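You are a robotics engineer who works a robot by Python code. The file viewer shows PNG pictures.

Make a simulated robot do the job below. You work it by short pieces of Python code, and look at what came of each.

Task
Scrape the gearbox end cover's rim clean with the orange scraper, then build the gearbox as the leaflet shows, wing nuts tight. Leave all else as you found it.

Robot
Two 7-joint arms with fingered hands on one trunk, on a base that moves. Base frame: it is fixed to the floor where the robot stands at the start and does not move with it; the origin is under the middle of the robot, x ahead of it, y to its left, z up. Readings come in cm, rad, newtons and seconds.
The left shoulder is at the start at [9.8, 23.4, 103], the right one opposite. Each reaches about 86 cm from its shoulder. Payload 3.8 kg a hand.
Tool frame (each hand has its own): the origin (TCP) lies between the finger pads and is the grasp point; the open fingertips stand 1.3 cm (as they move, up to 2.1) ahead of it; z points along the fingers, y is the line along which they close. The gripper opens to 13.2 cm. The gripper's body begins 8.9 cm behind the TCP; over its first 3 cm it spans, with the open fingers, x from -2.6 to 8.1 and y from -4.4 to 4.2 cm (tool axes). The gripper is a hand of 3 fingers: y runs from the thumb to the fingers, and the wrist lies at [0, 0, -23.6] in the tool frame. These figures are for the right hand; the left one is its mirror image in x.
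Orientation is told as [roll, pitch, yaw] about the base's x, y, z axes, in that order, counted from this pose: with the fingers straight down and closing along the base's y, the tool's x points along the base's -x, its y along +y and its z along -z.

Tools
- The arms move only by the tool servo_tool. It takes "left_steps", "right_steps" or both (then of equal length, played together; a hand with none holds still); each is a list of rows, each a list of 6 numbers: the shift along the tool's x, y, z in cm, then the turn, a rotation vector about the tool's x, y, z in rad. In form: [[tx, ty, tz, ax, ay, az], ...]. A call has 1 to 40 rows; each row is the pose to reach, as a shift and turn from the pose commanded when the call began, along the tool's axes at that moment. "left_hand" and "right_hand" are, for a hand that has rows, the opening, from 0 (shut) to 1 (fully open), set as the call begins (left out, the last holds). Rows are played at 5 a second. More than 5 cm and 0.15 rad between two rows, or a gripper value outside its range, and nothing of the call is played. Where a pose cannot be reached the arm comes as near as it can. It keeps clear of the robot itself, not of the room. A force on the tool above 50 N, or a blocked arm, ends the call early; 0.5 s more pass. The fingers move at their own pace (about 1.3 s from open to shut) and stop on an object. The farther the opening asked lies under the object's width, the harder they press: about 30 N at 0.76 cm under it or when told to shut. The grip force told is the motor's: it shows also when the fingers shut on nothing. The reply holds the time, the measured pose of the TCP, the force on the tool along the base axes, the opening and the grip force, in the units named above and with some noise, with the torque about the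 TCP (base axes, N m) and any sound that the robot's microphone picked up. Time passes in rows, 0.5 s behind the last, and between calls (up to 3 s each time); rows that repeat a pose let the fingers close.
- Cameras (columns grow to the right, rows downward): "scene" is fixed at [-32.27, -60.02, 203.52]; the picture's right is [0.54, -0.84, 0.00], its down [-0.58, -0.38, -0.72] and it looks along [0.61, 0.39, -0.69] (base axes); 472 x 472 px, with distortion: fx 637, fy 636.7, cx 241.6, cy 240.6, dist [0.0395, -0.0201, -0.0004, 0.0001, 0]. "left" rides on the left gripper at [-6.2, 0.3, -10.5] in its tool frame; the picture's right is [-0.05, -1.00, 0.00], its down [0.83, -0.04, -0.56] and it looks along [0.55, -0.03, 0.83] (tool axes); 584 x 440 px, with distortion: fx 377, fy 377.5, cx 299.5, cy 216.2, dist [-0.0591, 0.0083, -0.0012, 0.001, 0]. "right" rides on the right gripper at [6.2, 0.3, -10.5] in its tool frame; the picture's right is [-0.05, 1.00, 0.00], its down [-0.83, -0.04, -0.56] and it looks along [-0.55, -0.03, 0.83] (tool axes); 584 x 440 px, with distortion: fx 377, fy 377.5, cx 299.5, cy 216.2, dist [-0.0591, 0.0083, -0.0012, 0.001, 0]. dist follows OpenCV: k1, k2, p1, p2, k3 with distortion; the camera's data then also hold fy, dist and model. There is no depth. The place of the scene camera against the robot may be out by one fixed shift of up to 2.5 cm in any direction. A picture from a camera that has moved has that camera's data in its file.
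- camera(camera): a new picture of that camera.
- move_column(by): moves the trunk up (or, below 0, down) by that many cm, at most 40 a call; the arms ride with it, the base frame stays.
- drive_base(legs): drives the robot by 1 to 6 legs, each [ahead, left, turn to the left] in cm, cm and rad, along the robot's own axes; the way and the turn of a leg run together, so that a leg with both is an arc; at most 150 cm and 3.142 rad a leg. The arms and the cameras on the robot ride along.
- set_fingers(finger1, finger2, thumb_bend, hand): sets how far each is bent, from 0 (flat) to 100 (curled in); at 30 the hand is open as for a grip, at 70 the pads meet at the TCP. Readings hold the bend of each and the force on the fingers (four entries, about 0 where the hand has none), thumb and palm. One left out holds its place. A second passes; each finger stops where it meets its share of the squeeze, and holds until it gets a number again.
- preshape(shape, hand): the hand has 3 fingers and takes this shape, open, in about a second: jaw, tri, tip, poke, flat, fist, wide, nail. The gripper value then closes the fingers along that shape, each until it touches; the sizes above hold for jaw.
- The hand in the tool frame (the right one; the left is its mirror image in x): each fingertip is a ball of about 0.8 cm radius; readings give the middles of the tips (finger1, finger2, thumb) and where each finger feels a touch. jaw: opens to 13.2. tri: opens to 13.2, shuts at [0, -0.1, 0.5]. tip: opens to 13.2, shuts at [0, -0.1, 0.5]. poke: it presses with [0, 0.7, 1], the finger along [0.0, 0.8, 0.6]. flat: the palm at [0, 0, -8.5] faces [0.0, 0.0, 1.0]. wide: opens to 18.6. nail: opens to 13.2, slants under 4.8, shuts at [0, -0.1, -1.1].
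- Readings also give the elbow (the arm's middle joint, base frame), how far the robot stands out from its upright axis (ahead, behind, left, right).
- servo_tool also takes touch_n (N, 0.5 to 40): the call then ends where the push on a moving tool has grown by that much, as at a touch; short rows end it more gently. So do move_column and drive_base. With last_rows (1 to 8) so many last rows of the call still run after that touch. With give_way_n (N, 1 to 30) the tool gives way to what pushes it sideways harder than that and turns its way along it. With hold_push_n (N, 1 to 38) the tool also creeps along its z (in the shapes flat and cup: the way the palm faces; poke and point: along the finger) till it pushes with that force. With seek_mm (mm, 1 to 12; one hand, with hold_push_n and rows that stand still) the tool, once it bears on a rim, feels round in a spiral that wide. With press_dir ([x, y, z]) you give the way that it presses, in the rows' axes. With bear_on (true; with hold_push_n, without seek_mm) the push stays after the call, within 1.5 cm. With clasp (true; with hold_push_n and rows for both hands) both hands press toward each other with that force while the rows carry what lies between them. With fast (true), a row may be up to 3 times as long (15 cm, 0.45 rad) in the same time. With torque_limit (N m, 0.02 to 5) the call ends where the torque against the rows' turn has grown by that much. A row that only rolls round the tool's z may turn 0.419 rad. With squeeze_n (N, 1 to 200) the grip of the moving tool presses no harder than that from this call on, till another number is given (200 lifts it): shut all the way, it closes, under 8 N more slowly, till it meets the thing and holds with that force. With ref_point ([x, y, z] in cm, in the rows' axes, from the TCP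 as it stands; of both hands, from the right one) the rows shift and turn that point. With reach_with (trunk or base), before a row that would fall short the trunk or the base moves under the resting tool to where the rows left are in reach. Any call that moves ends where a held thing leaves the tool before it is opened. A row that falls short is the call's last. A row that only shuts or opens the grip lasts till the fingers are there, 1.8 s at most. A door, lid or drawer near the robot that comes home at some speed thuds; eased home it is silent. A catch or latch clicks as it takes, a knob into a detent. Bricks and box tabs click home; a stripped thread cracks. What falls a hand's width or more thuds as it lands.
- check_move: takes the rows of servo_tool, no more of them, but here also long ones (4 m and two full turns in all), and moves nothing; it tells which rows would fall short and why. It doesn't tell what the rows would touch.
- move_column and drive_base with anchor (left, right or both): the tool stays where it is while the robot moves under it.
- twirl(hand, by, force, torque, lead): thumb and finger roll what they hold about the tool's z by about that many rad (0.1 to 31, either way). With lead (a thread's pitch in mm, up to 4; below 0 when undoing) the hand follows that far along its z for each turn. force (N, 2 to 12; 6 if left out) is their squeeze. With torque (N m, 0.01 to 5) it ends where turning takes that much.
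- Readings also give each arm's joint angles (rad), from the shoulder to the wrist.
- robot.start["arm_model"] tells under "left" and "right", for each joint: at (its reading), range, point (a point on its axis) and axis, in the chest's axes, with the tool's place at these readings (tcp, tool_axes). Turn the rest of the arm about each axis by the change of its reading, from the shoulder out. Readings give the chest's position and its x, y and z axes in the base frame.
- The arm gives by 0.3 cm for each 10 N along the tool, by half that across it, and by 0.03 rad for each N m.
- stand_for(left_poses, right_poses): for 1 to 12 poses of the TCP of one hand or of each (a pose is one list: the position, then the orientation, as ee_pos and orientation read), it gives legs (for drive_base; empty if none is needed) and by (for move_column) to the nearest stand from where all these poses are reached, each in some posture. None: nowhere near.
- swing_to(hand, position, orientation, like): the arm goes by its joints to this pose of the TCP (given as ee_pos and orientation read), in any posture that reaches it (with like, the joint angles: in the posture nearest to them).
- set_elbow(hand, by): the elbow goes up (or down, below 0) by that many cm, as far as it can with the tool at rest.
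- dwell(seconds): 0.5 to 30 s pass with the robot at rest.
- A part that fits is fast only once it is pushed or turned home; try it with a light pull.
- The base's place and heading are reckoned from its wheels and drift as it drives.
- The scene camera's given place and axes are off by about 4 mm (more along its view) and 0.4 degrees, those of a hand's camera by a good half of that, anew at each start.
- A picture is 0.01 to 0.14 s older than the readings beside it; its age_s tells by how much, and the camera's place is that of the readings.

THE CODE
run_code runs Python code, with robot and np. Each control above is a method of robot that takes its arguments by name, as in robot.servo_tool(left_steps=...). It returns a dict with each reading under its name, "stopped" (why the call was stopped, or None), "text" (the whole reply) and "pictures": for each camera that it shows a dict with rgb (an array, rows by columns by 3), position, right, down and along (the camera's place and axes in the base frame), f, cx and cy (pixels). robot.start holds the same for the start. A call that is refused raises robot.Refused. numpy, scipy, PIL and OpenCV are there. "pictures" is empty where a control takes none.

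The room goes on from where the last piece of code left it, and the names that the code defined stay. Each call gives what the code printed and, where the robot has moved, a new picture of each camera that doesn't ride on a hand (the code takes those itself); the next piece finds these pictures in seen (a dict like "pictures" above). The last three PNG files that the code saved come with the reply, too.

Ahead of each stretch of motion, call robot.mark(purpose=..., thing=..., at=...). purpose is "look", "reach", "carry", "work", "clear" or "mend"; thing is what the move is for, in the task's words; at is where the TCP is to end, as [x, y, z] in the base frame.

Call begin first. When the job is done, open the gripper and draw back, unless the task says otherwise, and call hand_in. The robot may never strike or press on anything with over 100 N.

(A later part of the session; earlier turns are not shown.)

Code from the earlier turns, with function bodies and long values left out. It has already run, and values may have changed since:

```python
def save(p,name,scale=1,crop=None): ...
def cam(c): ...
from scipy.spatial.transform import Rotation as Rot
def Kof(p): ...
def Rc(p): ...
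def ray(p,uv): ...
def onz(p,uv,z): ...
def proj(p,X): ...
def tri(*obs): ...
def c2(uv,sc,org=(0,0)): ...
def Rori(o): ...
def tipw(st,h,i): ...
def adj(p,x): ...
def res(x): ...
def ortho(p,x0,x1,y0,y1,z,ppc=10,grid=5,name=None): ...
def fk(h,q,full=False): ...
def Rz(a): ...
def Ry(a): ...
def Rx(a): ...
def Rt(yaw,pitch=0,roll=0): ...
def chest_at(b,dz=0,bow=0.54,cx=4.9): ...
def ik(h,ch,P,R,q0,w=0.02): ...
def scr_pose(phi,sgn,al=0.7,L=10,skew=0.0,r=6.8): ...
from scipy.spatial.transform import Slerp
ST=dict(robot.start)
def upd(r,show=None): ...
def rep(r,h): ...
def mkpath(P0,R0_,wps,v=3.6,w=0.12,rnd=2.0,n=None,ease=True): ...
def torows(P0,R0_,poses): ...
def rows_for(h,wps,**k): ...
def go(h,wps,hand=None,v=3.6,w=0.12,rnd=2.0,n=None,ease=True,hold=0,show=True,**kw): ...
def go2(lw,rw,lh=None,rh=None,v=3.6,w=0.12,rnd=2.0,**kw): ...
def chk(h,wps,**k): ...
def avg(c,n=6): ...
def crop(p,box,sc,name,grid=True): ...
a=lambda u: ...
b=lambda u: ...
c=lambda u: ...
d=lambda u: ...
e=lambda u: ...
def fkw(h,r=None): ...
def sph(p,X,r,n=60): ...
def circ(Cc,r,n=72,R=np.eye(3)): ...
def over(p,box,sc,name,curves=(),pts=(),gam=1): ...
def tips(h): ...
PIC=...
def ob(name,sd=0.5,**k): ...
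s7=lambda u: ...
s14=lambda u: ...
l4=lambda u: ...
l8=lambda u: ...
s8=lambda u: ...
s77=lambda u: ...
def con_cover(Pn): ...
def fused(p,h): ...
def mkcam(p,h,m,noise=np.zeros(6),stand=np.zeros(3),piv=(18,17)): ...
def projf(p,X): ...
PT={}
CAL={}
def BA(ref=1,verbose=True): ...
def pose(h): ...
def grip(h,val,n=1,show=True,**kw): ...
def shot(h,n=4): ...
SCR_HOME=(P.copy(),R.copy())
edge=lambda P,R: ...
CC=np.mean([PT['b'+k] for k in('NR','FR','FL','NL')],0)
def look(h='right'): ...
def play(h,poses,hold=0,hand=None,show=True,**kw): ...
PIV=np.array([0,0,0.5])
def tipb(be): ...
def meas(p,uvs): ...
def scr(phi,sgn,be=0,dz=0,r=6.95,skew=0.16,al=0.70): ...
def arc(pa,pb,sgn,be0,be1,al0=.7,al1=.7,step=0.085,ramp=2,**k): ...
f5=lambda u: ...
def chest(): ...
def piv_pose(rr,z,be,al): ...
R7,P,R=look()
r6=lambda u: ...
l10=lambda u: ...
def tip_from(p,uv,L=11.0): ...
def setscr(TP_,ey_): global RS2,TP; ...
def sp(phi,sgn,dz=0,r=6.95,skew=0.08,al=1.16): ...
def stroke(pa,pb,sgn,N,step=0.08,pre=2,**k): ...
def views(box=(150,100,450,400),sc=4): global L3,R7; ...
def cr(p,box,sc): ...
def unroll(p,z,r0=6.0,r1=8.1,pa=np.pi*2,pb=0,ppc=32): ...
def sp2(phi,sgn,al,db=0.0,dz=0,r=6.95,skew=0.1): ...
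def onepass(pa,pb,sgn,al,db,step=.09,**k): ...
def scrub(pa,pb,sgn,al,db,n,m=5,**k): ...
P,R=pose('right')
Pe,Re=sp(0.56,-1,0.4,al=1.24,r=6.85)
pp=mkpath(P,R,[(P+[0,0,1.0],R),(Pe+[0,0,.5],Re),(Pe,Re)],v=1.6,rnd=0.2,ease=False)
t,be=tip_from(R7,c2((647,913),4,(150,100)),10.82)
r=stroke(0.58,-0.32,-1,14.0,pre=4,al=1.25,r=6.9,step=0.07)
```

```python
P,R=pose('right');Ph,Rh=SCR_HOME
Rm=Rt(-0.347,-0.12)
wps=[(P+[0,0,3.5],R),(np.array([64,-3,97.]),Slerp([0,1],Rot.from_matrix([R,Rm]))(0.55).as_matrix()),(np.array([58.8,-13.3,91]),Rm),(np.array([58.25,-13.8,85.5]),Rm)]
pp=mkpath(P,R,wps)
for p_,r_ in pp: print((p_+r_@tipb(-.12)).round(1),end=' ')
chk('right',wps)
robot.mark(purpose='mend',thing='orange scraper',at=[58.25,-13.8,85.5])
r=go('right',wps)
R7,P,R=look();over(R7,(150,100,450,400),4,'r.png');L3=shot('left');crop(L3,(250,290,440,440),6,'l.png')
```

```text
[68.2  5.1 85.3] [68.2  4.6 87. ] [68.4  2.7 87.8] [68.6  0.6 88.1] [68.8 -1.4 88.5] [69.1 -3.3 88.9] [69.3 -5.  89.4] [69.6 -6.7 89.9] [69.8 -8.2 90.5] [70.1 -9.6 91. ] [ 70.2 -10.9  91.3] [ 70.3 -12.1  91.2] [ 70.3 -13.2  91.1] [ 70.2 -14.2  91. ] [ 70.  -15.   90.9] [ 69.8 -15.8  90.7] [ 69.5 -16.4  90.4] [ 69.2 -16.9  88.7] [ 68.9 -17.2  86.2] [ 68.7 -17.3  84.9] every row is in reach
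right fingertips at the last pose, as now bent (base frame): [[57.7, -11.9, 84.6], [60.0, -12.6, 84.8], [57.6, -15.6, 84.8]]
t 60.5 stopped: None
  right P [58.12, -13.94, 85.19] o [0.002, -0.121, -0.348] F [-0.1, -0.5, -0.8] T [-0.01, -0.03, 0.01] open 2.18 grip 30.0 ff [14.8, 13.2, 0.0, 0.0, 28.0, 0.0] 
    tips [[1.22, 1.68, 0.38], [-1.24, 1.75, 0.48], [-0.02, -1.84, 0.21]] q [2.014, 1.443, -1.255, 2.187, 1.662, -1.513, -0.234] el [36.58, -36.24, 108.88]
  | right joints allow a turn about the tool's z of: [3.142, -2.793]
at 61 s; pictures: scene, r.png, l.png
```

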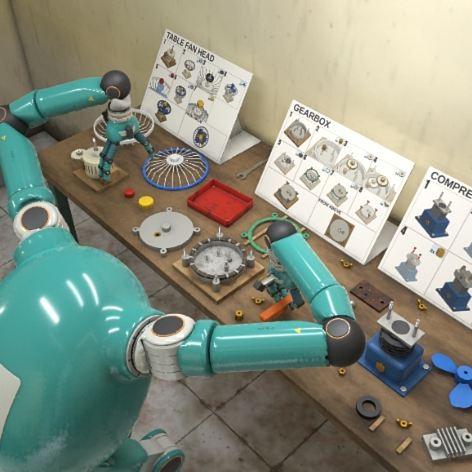

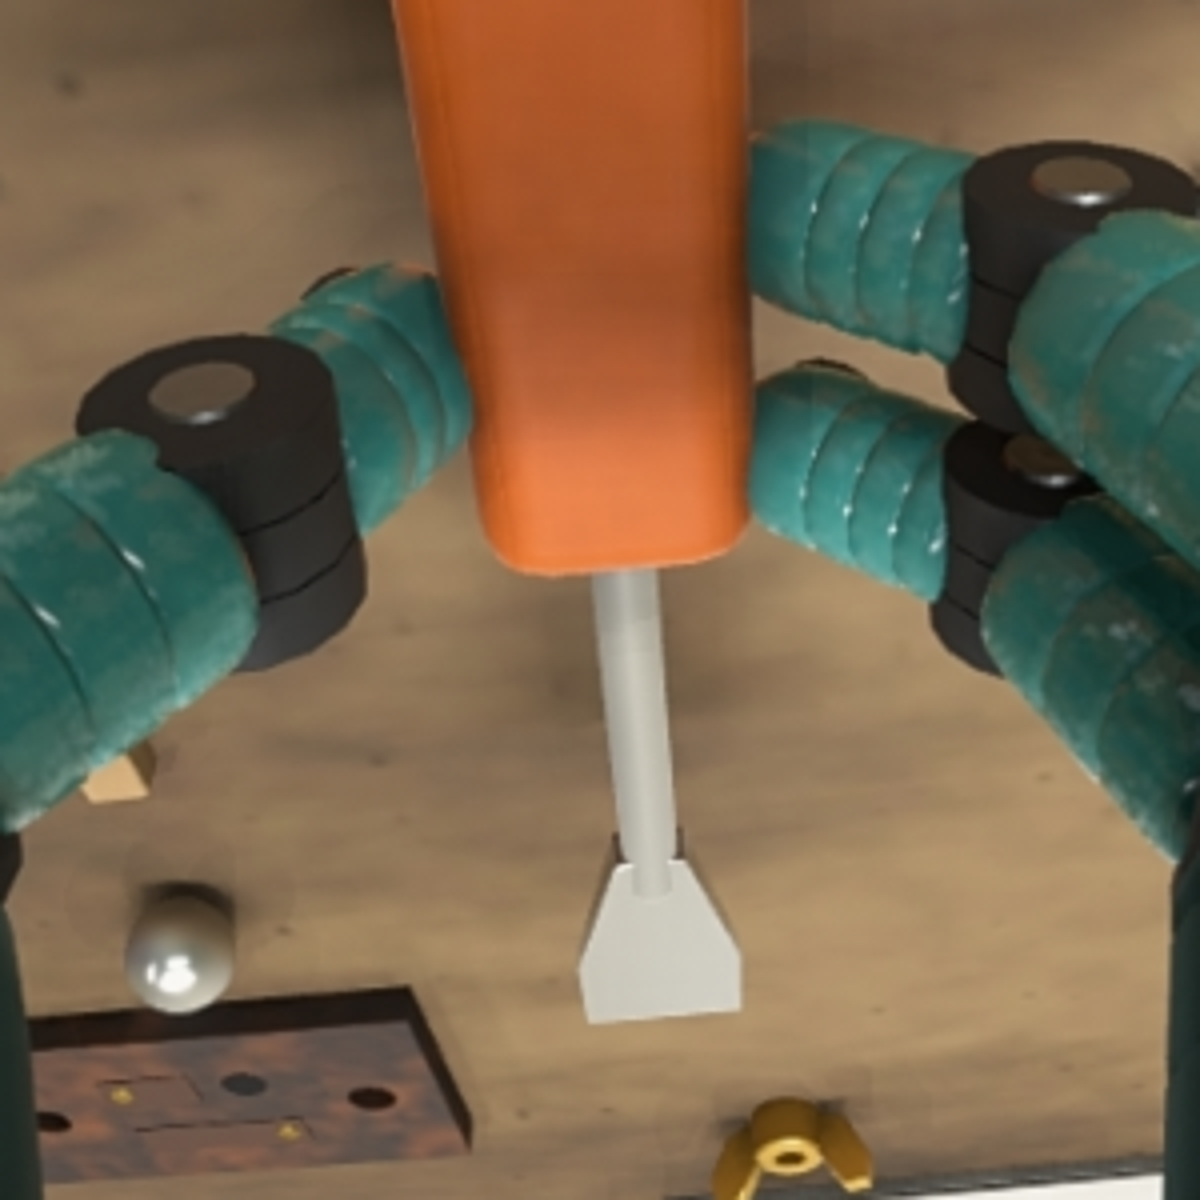

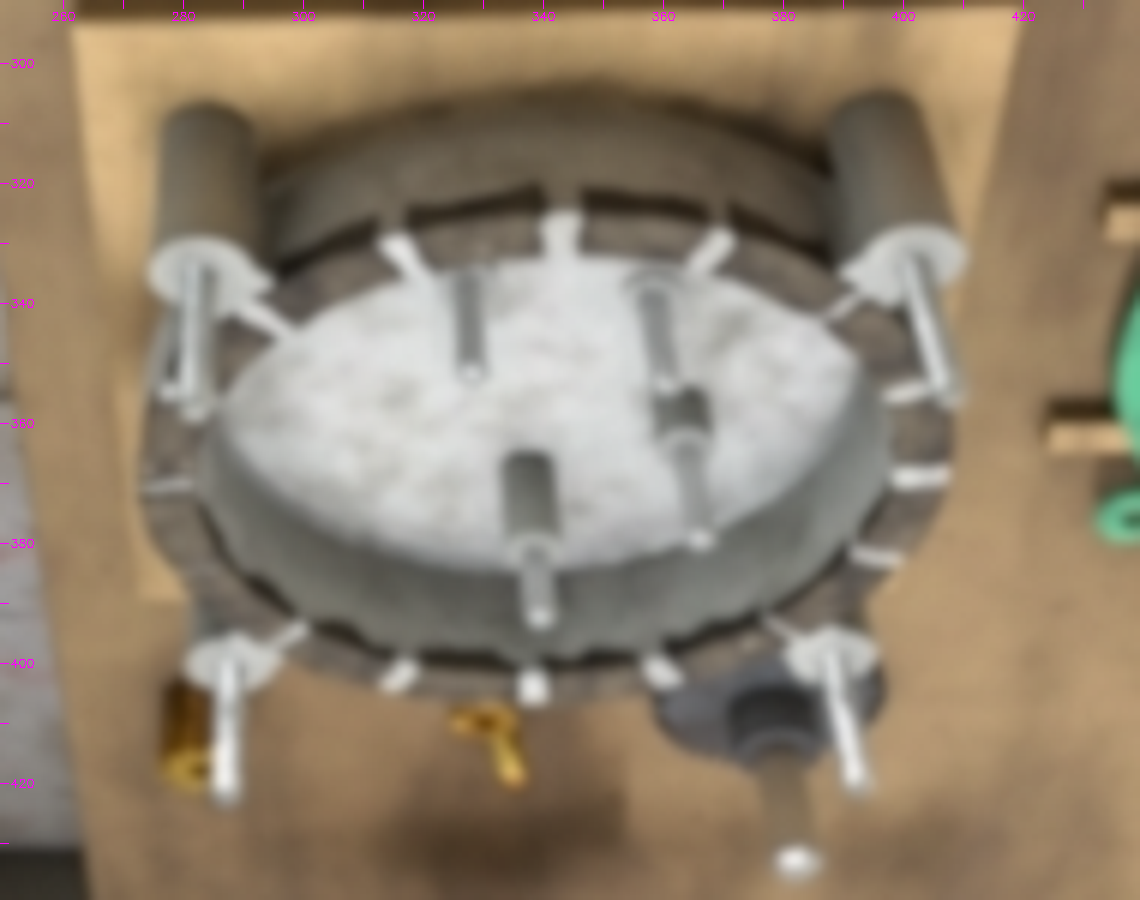

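```python
t,be=tip_from(R7,c2((666,1017),4,(150,100)),10.85);print(t,be)
Rm=Rt(-0.347,be)
P,R=pose('right')
robot.mark(purpose='mend',thing='orange scraper',at=[58.2,-13.85,81.6])
r=play('right',[(np.array([58.2,-13.85,z]),Rm) for z in (84.2,83.2,82.5,82.1,81.85,81.6,81.35)],touch_n=3)
R7,P,R=look();over(R7,(150,100,450,400),4,'r.png')
```

```text
[-10.777   0.291   1.72 ] -0.10684261193779021
t 63.0 stopped: stopped in row 7 (right hand): the force on the tool changed by as much as was asked; the commanded pose now lies on the row's line, as far along as the tool got
  right P [58.31, -13.64, 81.91] o [0.004, -0.106, -0.349] F [-0.1, 0.9, 0.1] T [0.07, 0.01, 0.02] open 2.18 grip 30.2 ff [15.0, 13.6, 0.1, 0.1, 28.6, 0.0] 
    tips [[1.22, 1.68, 0.38], [-1.24, 1.75, 0.48], [-0.02, -1.84, 0.21]] q [1.95, 1.41, -1.281, 2.178, 1.595, -1.468, -0.222] el [37.22, -36.25, 107.28]
  | right joints allow a turn about the tool's z of: [3.142, -2.793]
  | stopped in row 7 (right hand): the force on the tool changed by as much as was asked; the commanded pose now lies on the row's line, as far along as the tool got
at 63 s; pictures: scene, r.png
```

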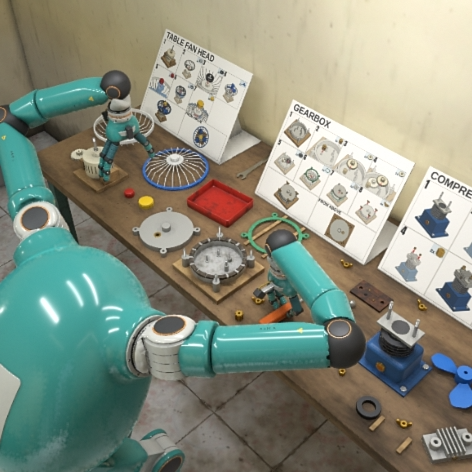

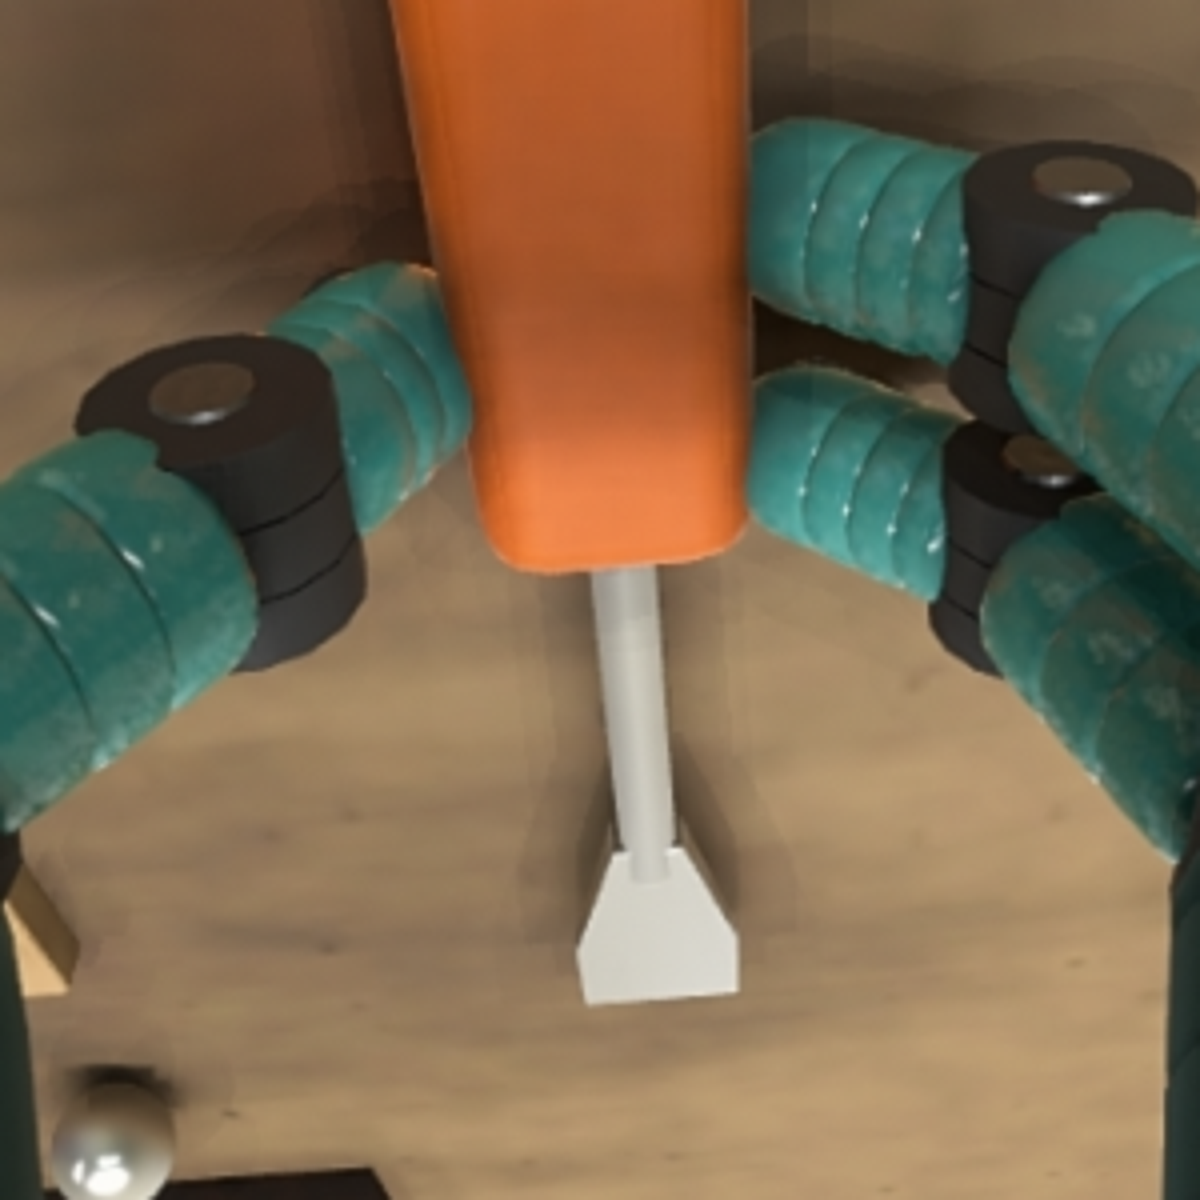

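```python
robot.mark(purpose='mend',thing='orange scraper',at=[55.5,-12.8,85])
r=grip('right',0.3,show=False)
P,R=pose('right')
r=go('right',[(P+[0,0,3.5],R),(np.array([55.5,-12.75,85.2]),Rt(-0.33-np.pi/2))],hand=0.9,rnd=0.5,w=0.135)
R8,P,R=look();over(R8,(0,0,584,440),2,'r.png',[sph(R8,t,.8) for t in tips('right')])
ortho(R8,48,66,-20,-6,82.2,70,1,'a.png');L3=shot('left')
```

```text
t 67.7 stopped: None
  right P [55.57, -12.81, 85.03] o [0.003, -0.01, -1.898] F [-0.5, -0.9, -0.5] T [-0.01, -0.01, -0.04] open 11.76 grip 0.1 ff [0.1, 0.1, 0.0, 0.1, 0.1, 0.0] 
    tips [[1.22, 6.73, 0.5], [-1.16, 6.74, 0.45], [-0.04, -6.86, 0.45]] q [2.065, 1.433, -1.304, 2.183, 1.784, -1.539, 1.321] el [36.8, -35.81, 109.26]
  | right joints allow a turn about the tool's z of: [1.571, -4.363]
at 68 s; pictures: scene, r.png, a.png
```

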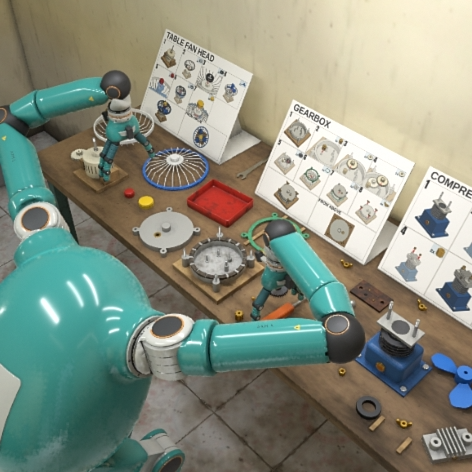

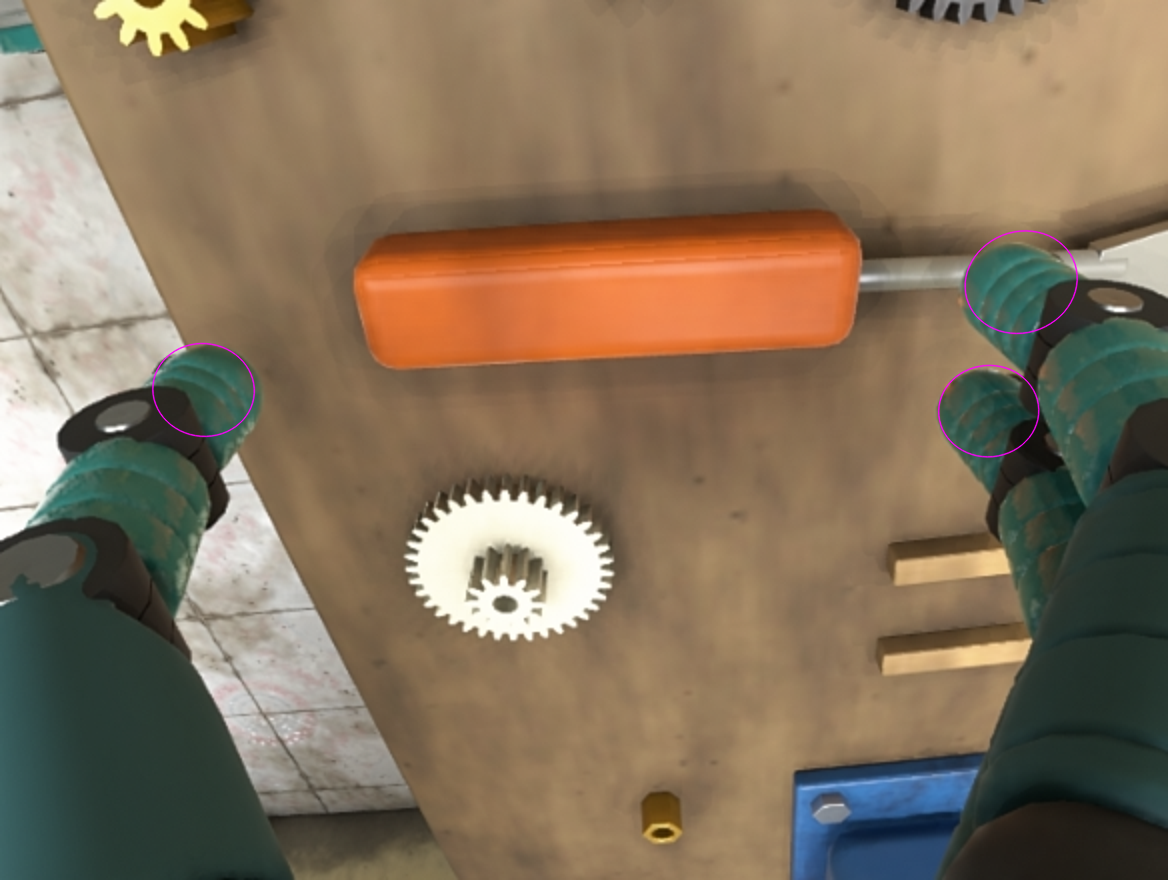

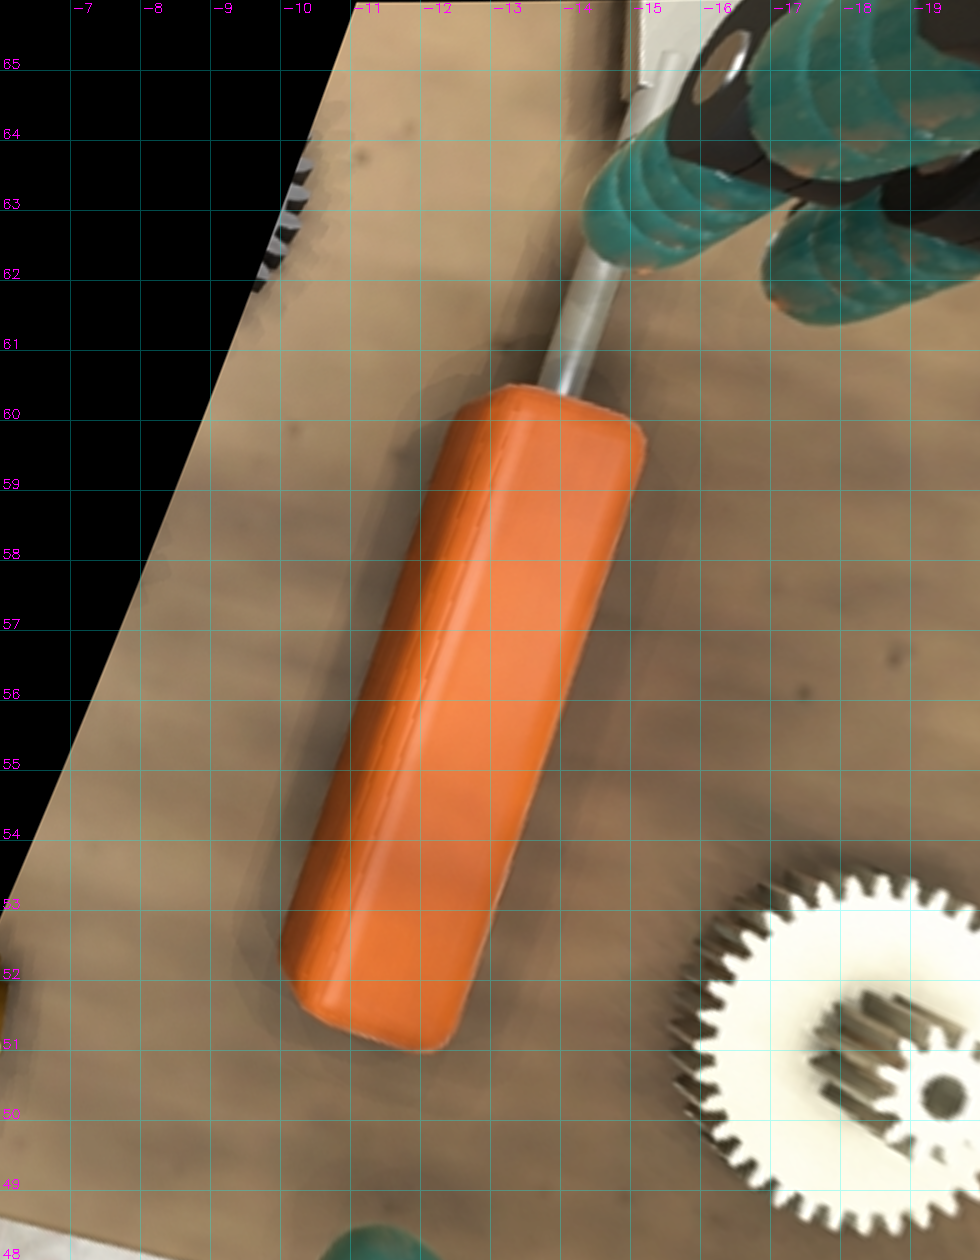

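```python
PIC['R8']=(avg('right',4),'right',1)
ob('white',R8=e((505,604)));ob('t2',R8=e((699,480)));ob('t3',R8=e((738,515)));ob('t4',R8=e((1028,56)))
BA();R8=CAL['cams']['R8'];print(PT['t2'],PT['white'],PT['tipL'])
zs=PT['tipL'][2]
s1=onz(R8,e((862,276)),zs);s2=onz(R8,e((960,271)),zs);s3=onz(R8,e((1095,264)),zs);print(s1,s2,s3)
R7c=mkcam(R7,'right',CAL['right']);f4=lambda u:c2(u,4,(150,100))
print('before release',onz(R7c,f4((624,570)),zs),onz(R7c,f4((647,840)),zs),onz(R7c,f4((662,997)),zs))
print('butt',onz(R8,e((360,305)),82.1),'front',onz(R8,e((858,290)),82.1))
```

```text
L [-0.171  0.009  0.018 -0.001 -0.004 -0.001] R [ 0.017  0.009 -0.126  0.    -0.002 -0.001] S [-1.392 -0.109 -0.112  0.002  0.005 -0.009] stands [ 0.13   0.014 -0.006] rms 0.46767938357156613
 off L1 bFL [ 0.086 -1.529]
max noise [0.022 0.022 0.054 0.001 0.001 0.   ]
[ 55.818 -19.192  79.991] [ 50.162 -19.728  81.882] [ 67.884 -18.573  81.2  ]
[ 60.619 -14.482  81.2  ] [ 62.521 -15.105  81.2  ] [ 65.179 -15.964  81.2  ]
before release [ 61.125 -14.618  81.2  ] [ 65.257 -16.021  81.2  ] [ 68.528 -17.11   81.2  ]
butt [ 51.276 -10.998  82.1  ] front [ 60.318 -14.269  82.1  ]
at 68 s; pictures: none, as the robot has not moved
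```

```python
SG2=np.array([55.8,-12.87,81.7]);Rg=Rt(-0.320-np.pi/2)
robot.mark(purpose='reach',thing='orange scraper',at=SG2.tolist())
r=play('right',[(SG2+[0,0,dz],Rg) for dz in(2.2,1.3,.6,.2,0)],touch_n=4)
if not r['stopped']: r=grip('right',0.0);print(r.get('right_touch'))
R8,P,R=look();over(R8,(0,0,584,440),2,'r.png',[sph(R8,t,.8) for t in tips('right')])
```

```text
t 69.4 stopped: None
  right P [55.86, -12.72, 81.76] o [-0.001, 0.003, -1.888] F [-0.2, -0.4, 0.1] T [-0.01, -0.01, 0.01] open 11.76 grip 0.1 ff [0.0, 0.1, 0.0, 0.0, 0.0, 0.0] 
    tips [[1.22, 6.73, 0.5], [-1.16, 6.74, 0.45], [-0.04, -6.86, 0.45]] q [1.993, 1.421, -1.326, 2.187, 1.712, -1.475, 1.311] el [37.12, -36.14, 107.78]
  | right joints allow a turn about the tool's z of: [1.571, -4.189]
t 71.3 stopped: None
  right P [55.85, -12.73, 81.77] o [-0.001, 0.003, -1.886] F [-0.4, 0.1, -0.2] T [0.0, 0.02, 0.02] open 8.94 grip 30.2 ff [15.6, 16.4, 0.1, 0.0, 32.2, 0.1] 
    tips [[1.17, 5.24, 0.57], [-1.23, 5.28, 0.52], [-0.02, -5.83, 0.41]] q [1.993, 1.421, -1.326, 2.189, 1.712, -1.475, 1.311] el [37.12, -36.14, 107.78]
  | right joints allow a turn about the tool's z of: [1.571, -4.189]
[[1.2, 4.78, 0.48], [-1.1, 4.84, 0.52], [-0.02, -5.21, 0.12]]
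at 71 s; pictures: scene, r.png
```

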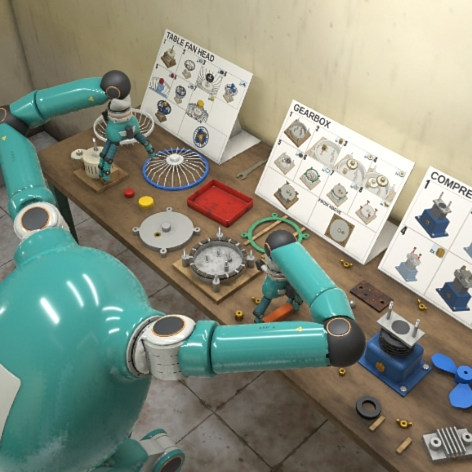

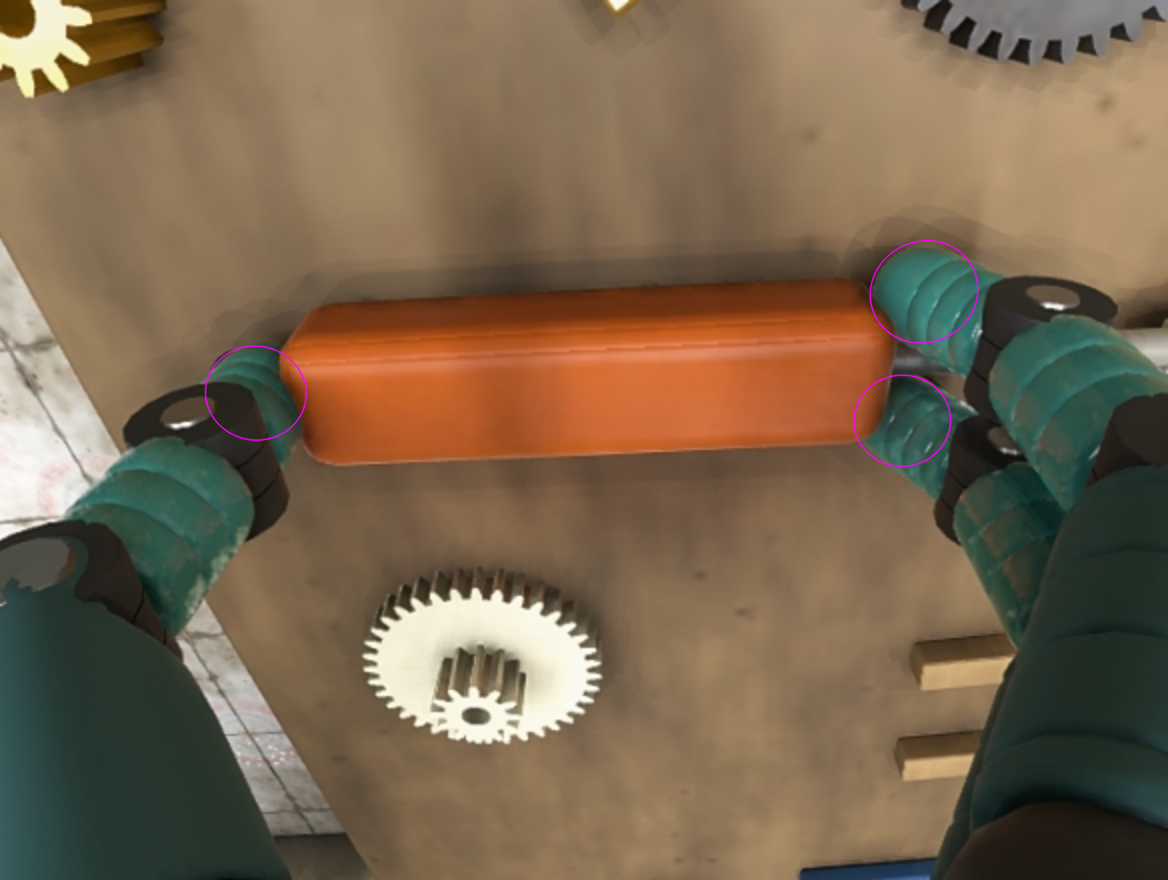

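```python
sA=R.T@(onz(R8,e((897,356)),zs)-P);sB=R.T@(onz(R8,e((1160,347)),zs)-P);print(sA,sB)
ax=(sB-sA)/np.linalg.norm(sB-sA);print(ax)
TP=np.array([sA[0]+ax[0]*(13.15-sA[1]),13.15,sA[2]]);print(TP)
RS2=np.array([[0,1,0],[-1,0,0],[0,0,1.]])
SCR_HOME2=(P.copy(),R.copy())
def sp(phi,sgn,dz=0,r=6.95,skew=0.14,al=0.62):
    T=CC+[r*np.cos(phi),r*np.sin(phi),dz];R=Rt(phi+sgn*(np.pi/2-skew),al)@RS2.T
    return T-R@TP,R
q=np.array(ST['right_joint angles'])
for sgn,phis in((1,np.arange(-1.9,1.5,.4)),(-1,np.arange(-1.7,-5.1,-.4))):
    for ph in phis:
        P_,R_=sp(ph,sgn);q,er,el=ik('right',chest(),P_,R_,q);print(round(ph,2),q,round(er,2),el.round(),'wrist',(P_-23.6*R_[:,2]).round(),'tcp',P_.round())
```

```text
[0.059 4.915 0.47 ] [0.028 9.409 0.466]
[-0.007  1.    -0.001]
[ 0.001 13.15   0.47 ]
-1.9 [ 2.134  0.934 -1.186  1.856  2.381 -1.62   1.716] 0.0 [ 49. -26. 108.] wrist [ 63.   1. 112.] tcp [50.  7. 93.]
-1.5 [ 2.46   0.905 -1.644  1.718  2.514 -1.699  1.099] 0.0 [ 48. -23. 116.] wrist [ 66.   2. 112.] tcp [52.  3. 93.]
-1.1 [ 2.685  0.753 -1.991  1.578  2.524 -1.755  0.518] 0.0 [ 48. -17. 121.] wrist [ 68.   4. 112.] tcp [55. -1. 93.]
-0.7 [ 2.736  0.624 -2.084  1.465  2.388 -1.795  0.078] 0.0 [ 49. -13. 122.] wrist [ 70.   6. 112.] tcp [59. -3. 93.]
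-0.3 [ 2.74   0.537 -2.076  1.396  2.199 -1.778 -0.285] 0.0 [ 49. -10. 121.] wrist [ 70.  10. 112.] tcp [64. -3. 93.]
0.1 [ 2.708  0.501 -1.978  1.387  1.971 -1.74  -0.575] 0.0 [ 50.  -9. 120.] wrist [ 69.  13. 112.] tcp [68. -1. 93.]
0.5 [ 2.653  0.499 -1.833  1.437  1.737 -1.691 -0.825] 0.0 [ 51.  -9. 119.] wrist [ 67.  15. 112.] tcp [72.  2. 93.]
0.9 [ 2.647  0.509 -1.766  1.535  1.593 -1.56  -1.063] 0.0 [ 51.  -9. 119.] wrist [ 64.  17. 112.] tcp [73.  7. 93.]
1.3 [ 2.647  0.544 -1.715  1.665  1.489 -1.399 -1.287] 0.0 [ 50. -10. 120.] wrist [ 61.  17. 112.] tcp [73. 11. 93.]
-1.7 [ 2.59   1.011 -1.732  2.042  1.366 -1.138 -1.706] 0.0 [ 45. -24. 119.] wrist [ 58.   2. 112.] tcp [71.  2. 93.]
-2.1 [ 2.647  0.969 -1.753  2.105  1.406 -1.376 -1.281] 0.0 [ 45. -23. 120.] wrist [ 55.   4. 112.] tcp [68. -1. 93.]
-2.5 [ 2.648  0.892 -1.708  2.111  1.543 -1.621 -0.884] 0.0 [ 46. -21. 121.] wrist [ 54.   7. 112.] tcp [64. -3. 93.]
-2.9 [ 2.697  0.789 -1.733  2.058  1.776 -1.737 -0.496] 0.0 [ 47. -17. 122.] wrist [ 54.  10. 112.] tcp [59. -3. 93.]
-3.3 [ 2.734  0.685 -1.765  1.956  2.036 -1.777 -0.145] 0.0 [ 48. -14. 122.] wrist [ 55.  13. 112.] tcp [55. -1. 93.]
-3.7 [ 2.731  0.6   -1.777  1.825  2.271 -1.785  0.181] 0.0 [ 49. -11. 122.] wrist [ 57.  15. 112.] tcp [52.  3. 93.]
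-4.1 [ 2.7    0.541 -1.777  1.683  2.464 -1.761  0.494] 0.0 [ 50. -10. 121.] wrist [ 60.  17. 112.] tcp [50.  7. 93.]
-4.5 [ 2.614  0.518 -1.712  1.551  2.57  -1.723  0.836] 0.0 [ 51. -10. 118.] wrist [ 64.  17. 112.] tcp [51. 12. 93.]
-4.9 [ 2.469  0.522 -1.554  1.449  2.545 -1.67   1.222] 0.0 [ 53. -11. 114.] wrist [ 67.  15. 112.] tcp [53. 16. 93.]
at 71 s; pictures: none, as the robot has not moved
```

```python
P,R=pose('right');PA=-1.88
Pe,Re=sp(PA,1,0.9);Pm,_=sp(PA,1,5.0)
wps=[(P+[0,0,7],R),((P+Pm)/2+[0,0,6.0],Slerp([0,1],Rot.from_matrix([R,Re]))(0.6).as_matrix()),(Pm,Re),(Pe,Re)]
for p_,r_ in mkpath(P,R,wps): print((p_+r_@TP).round(1),end=' ')
robot.mark(purpose='carry',thing='orange scraper',at=Pe.tolist())
r=go('right',wps)
def views():
    global R7,L3
    R7,P,R=look();ed=np.array([P+R@(TP+s*RS2[:,1]) for s in(-1,1)]);over(R7,(0,0,584,440),2,'r.png',[ed,circ(CC,6.5),circ(CC,7.6)])
    L3=shot('left');over(L3,(250,290,440,440),6,'l.png',[ed]);print('tip',P+R@TP)
r=play('right',[sp(PA,1,dz) for dz in(.5,.2,-.1,-.35,-.6)],touch_n=2.5)
views()
```

```text
[ 68.3 -16.9  82.5] [ 68.3 -16.8  85. ] [ 68.2 -16.2  87.9] [ 67.4 -14.4  88.8] [ 66.4 -12.   89.4] [65.2 -9.6 90. ] [64.  -6.8 90.3] [62.6 -3.8 90.2] [61.2 -0.8 89.9] [60.   1.5 88.7] [59.9  2.  86.9] [59.8  2.1 85.7] t 74.1 stopped: None
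  right P [50.57, 6.56, 93.69] o [-0.617, -0.002, -2.023] F [-0.7, 0.5, -1.9] T [0.03, 0.03, 0.02] open 8.9 grip 30.0 ff [15.8, 16.6, 0.0, 0.0, 31.7, 0.0] 
    tips [[1.17, 5.24, 0.57], [-1.23, 5.28, 0.52], [-0.02, -5.83, 0.41]] q [2.192, 0.948, -1.258, 1.838, 2.419, -1.607, 1.658] el [48.59, -25.42, 110.4]
  | right joints allow a turn about the tool's z of: [1.745, -4.887]
t 75.2 stopped: stopped in row 3 (right hand): the force on the tool changed by as much as was asked; the commanded pose now lies on the row's line, as far along as the tool got
  right P [50.38, 6.67, 93.29] o [-0.623, 0.005, -2.025] F [-0.4, 0.2, -0.1] T [-0.05, -0.09, 0.0] open 8.85 grip 30.3 ff [15.9, 16.5, 0.0, 0.0, 32.0, 0.0] 
    tips [[1.17, 5.24, 0.57], [-1.23, 5.28, 0.52], [-0.02, -5.83, 0.41]] q [2.182, 0.951, -1.258, 1.848, 2.416, -1.597, 1.656] el [48.69, -25.66, 109.64]
  | right joints allow a turn about the tool's z of: [1.745, -4.887]
  | stopped in row 3 (right hand): the force on the tool changed by as much as was asked; the commanded pose now lies on the row's line, as far along as the tool got
tip [59.838  2.118 85.27 ]
at 75 s; pictures: scene, r.png, l.png
```

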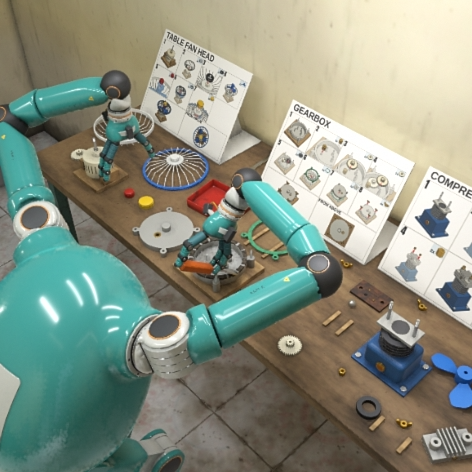

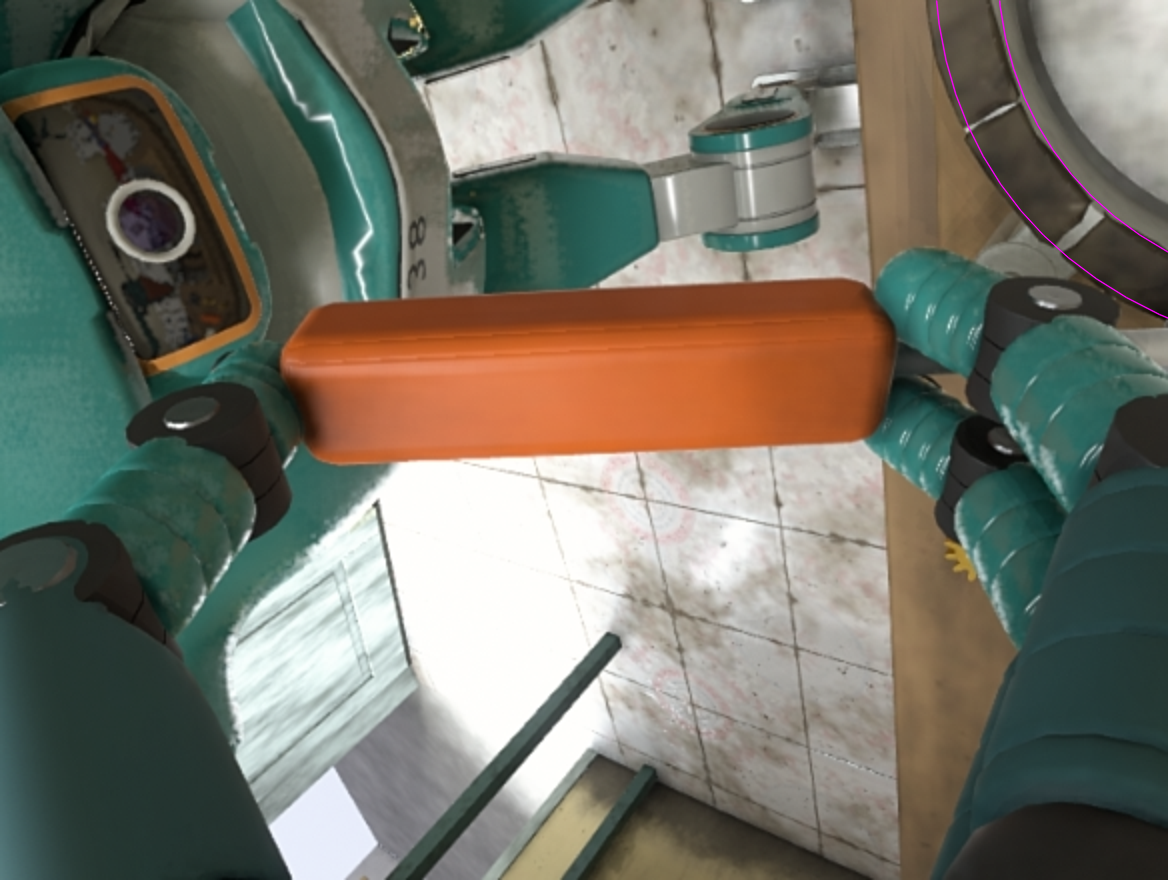

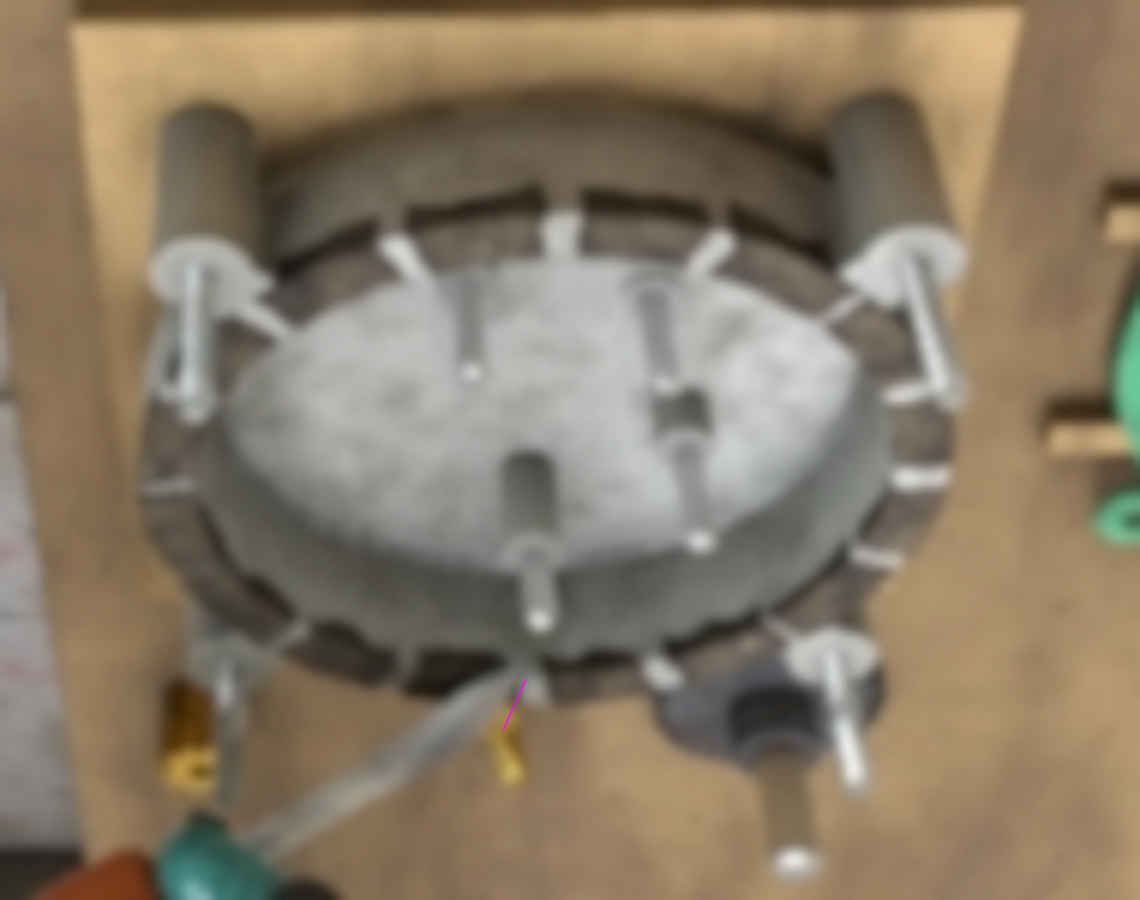

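```python
TP=np.array([0,13.1,0.9])
r=stroke(PA,-0.7,1,8.0,pre=3,r=6.9,step=0.075)
views()
```

```text
t 79.4 stopped: None
  right P [59.68, -2.68, 92.6] o [-0.605, -0.003, -0.837] F [-1.6, -1.9, 6.8] T [0.39, -0.43, -0.04] open 8.64 grip 30.0 ff [14.7, 14.9, 0.1, 0.1, 35.2, 0.0] 
    tips [[1.22, 5.15, 0.56], [-1.25, 5.14, 0.52], [-0.02, -5.88, 0.4]] q [2.436, 0.703, -1.628, 1.468, 2.129, -2.023, 0.288] el [51.39, -16.82, 114.76]
  | right joints allow a turn about the tool's z of: [3.142, -3.142]
tip [67.356  4.316 84.444]
at 79 s; pictures: scene, r.png, l.png
```

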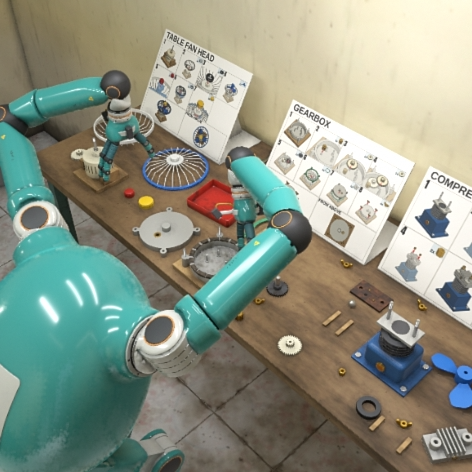

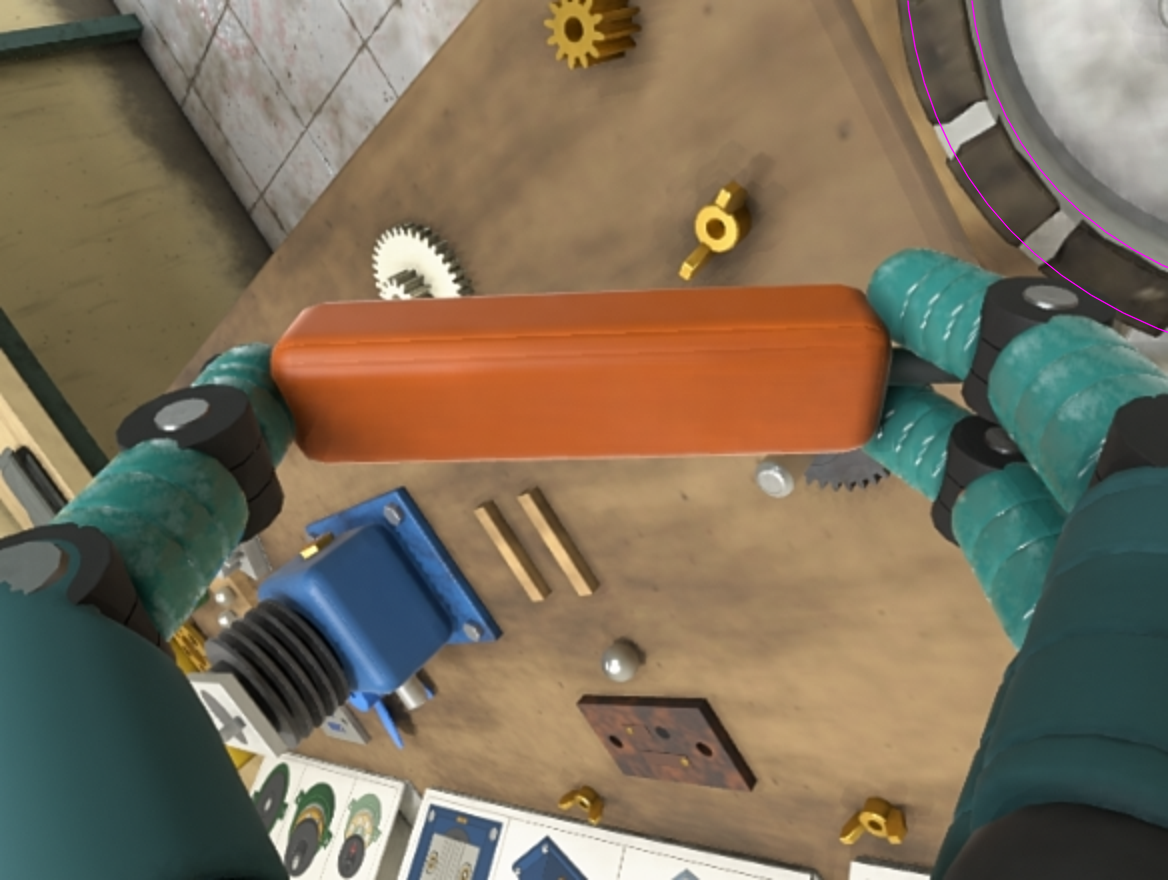

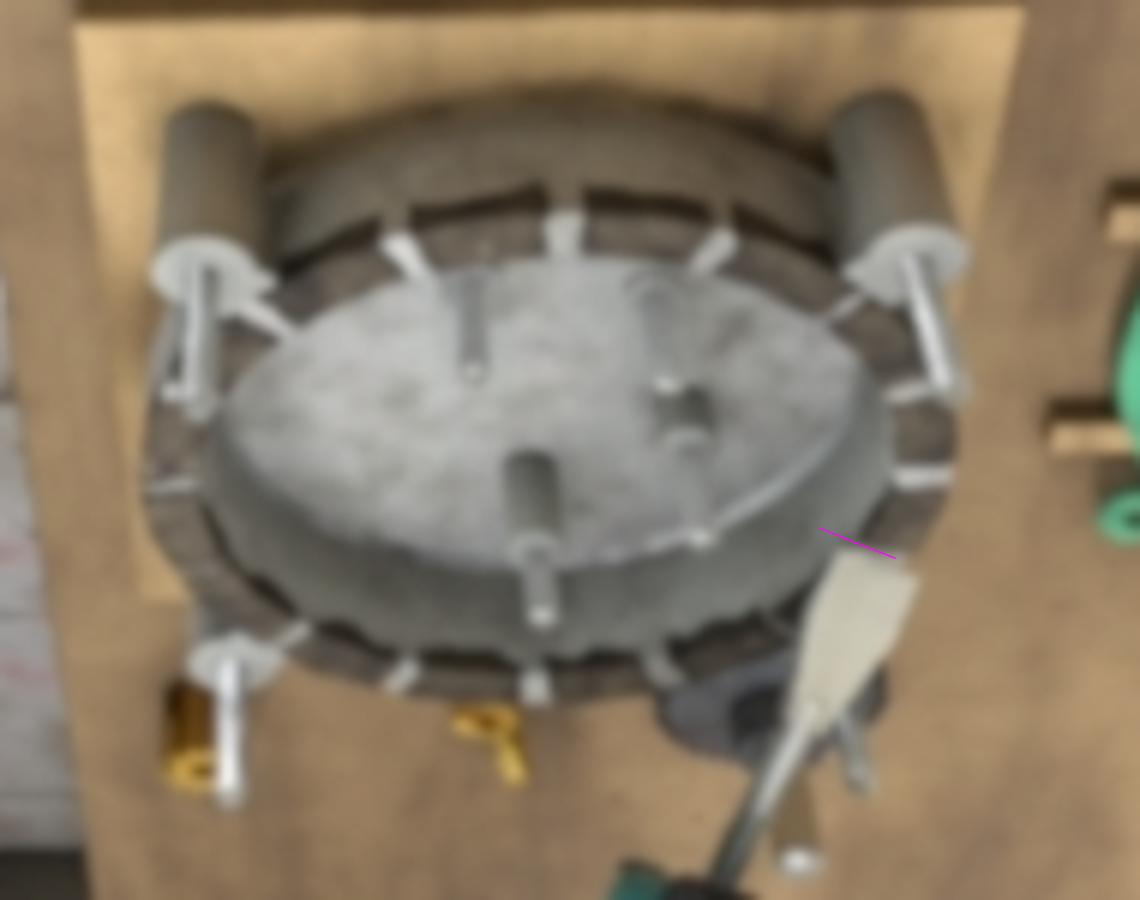

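```python
def strokes(phis,sgn,N,step=0.09,pre=1,up=0.0,**k):
    P,R=pose('right');z0=sp(phis[0],sgn,**k)[0][2];pp=[sp(phis[0],sgn,**k)]*pre
    for pa,pb in zip(phis[:-1],phis[1:]):
        n=int(np.ceil(abs(pb-pa)/step));pp+=[sp(pa+(pb-pa)*(i+1)/n,sgn,**k) for i in range(n)]
    pp=[(p_+[0,0,P[2]-z0+up],r_) for p_,r_ in pp]
    robot.mark(purpose='work',thing="gearbox end cover's rim",at=pp[-1][0].tolist())
    return play('right',pp,hold_push_n=N,press_dir=(R.T@[0,0,-1.]).tolist())
r=strokes([-0.7,-1.88,-0.75],1,8.0,r=6.75,al=0.6)
views()
```

```text
t 85.5 stopped: None
  right P [58.91, -2.22, 92.16] o [-0.599, -0.001, -0.888] F [-0.9, -1.5, 5.9] T [0.38, -0.47, 0.0] open 8.49 grip 29.8 ff [15.3, 15.7, 0.1, 0.0, 35.3, 0.0] 
    tips [[1.2, 5.02, 0.46], [-1.26, 4.96, 0.49], [-0.04, -6.17, 0.29]] q [2.402, 0.723, -1.583, 1.499, 2.136, -2.021, 0.374] el [51.34, -17.84, 113.99]
  | right joints allow a turn about the tool's z of: [3.142, -3.316]
tip [66.989  4.336 84.004]
at 86 s; pictures: scene, r.png, l.png
```

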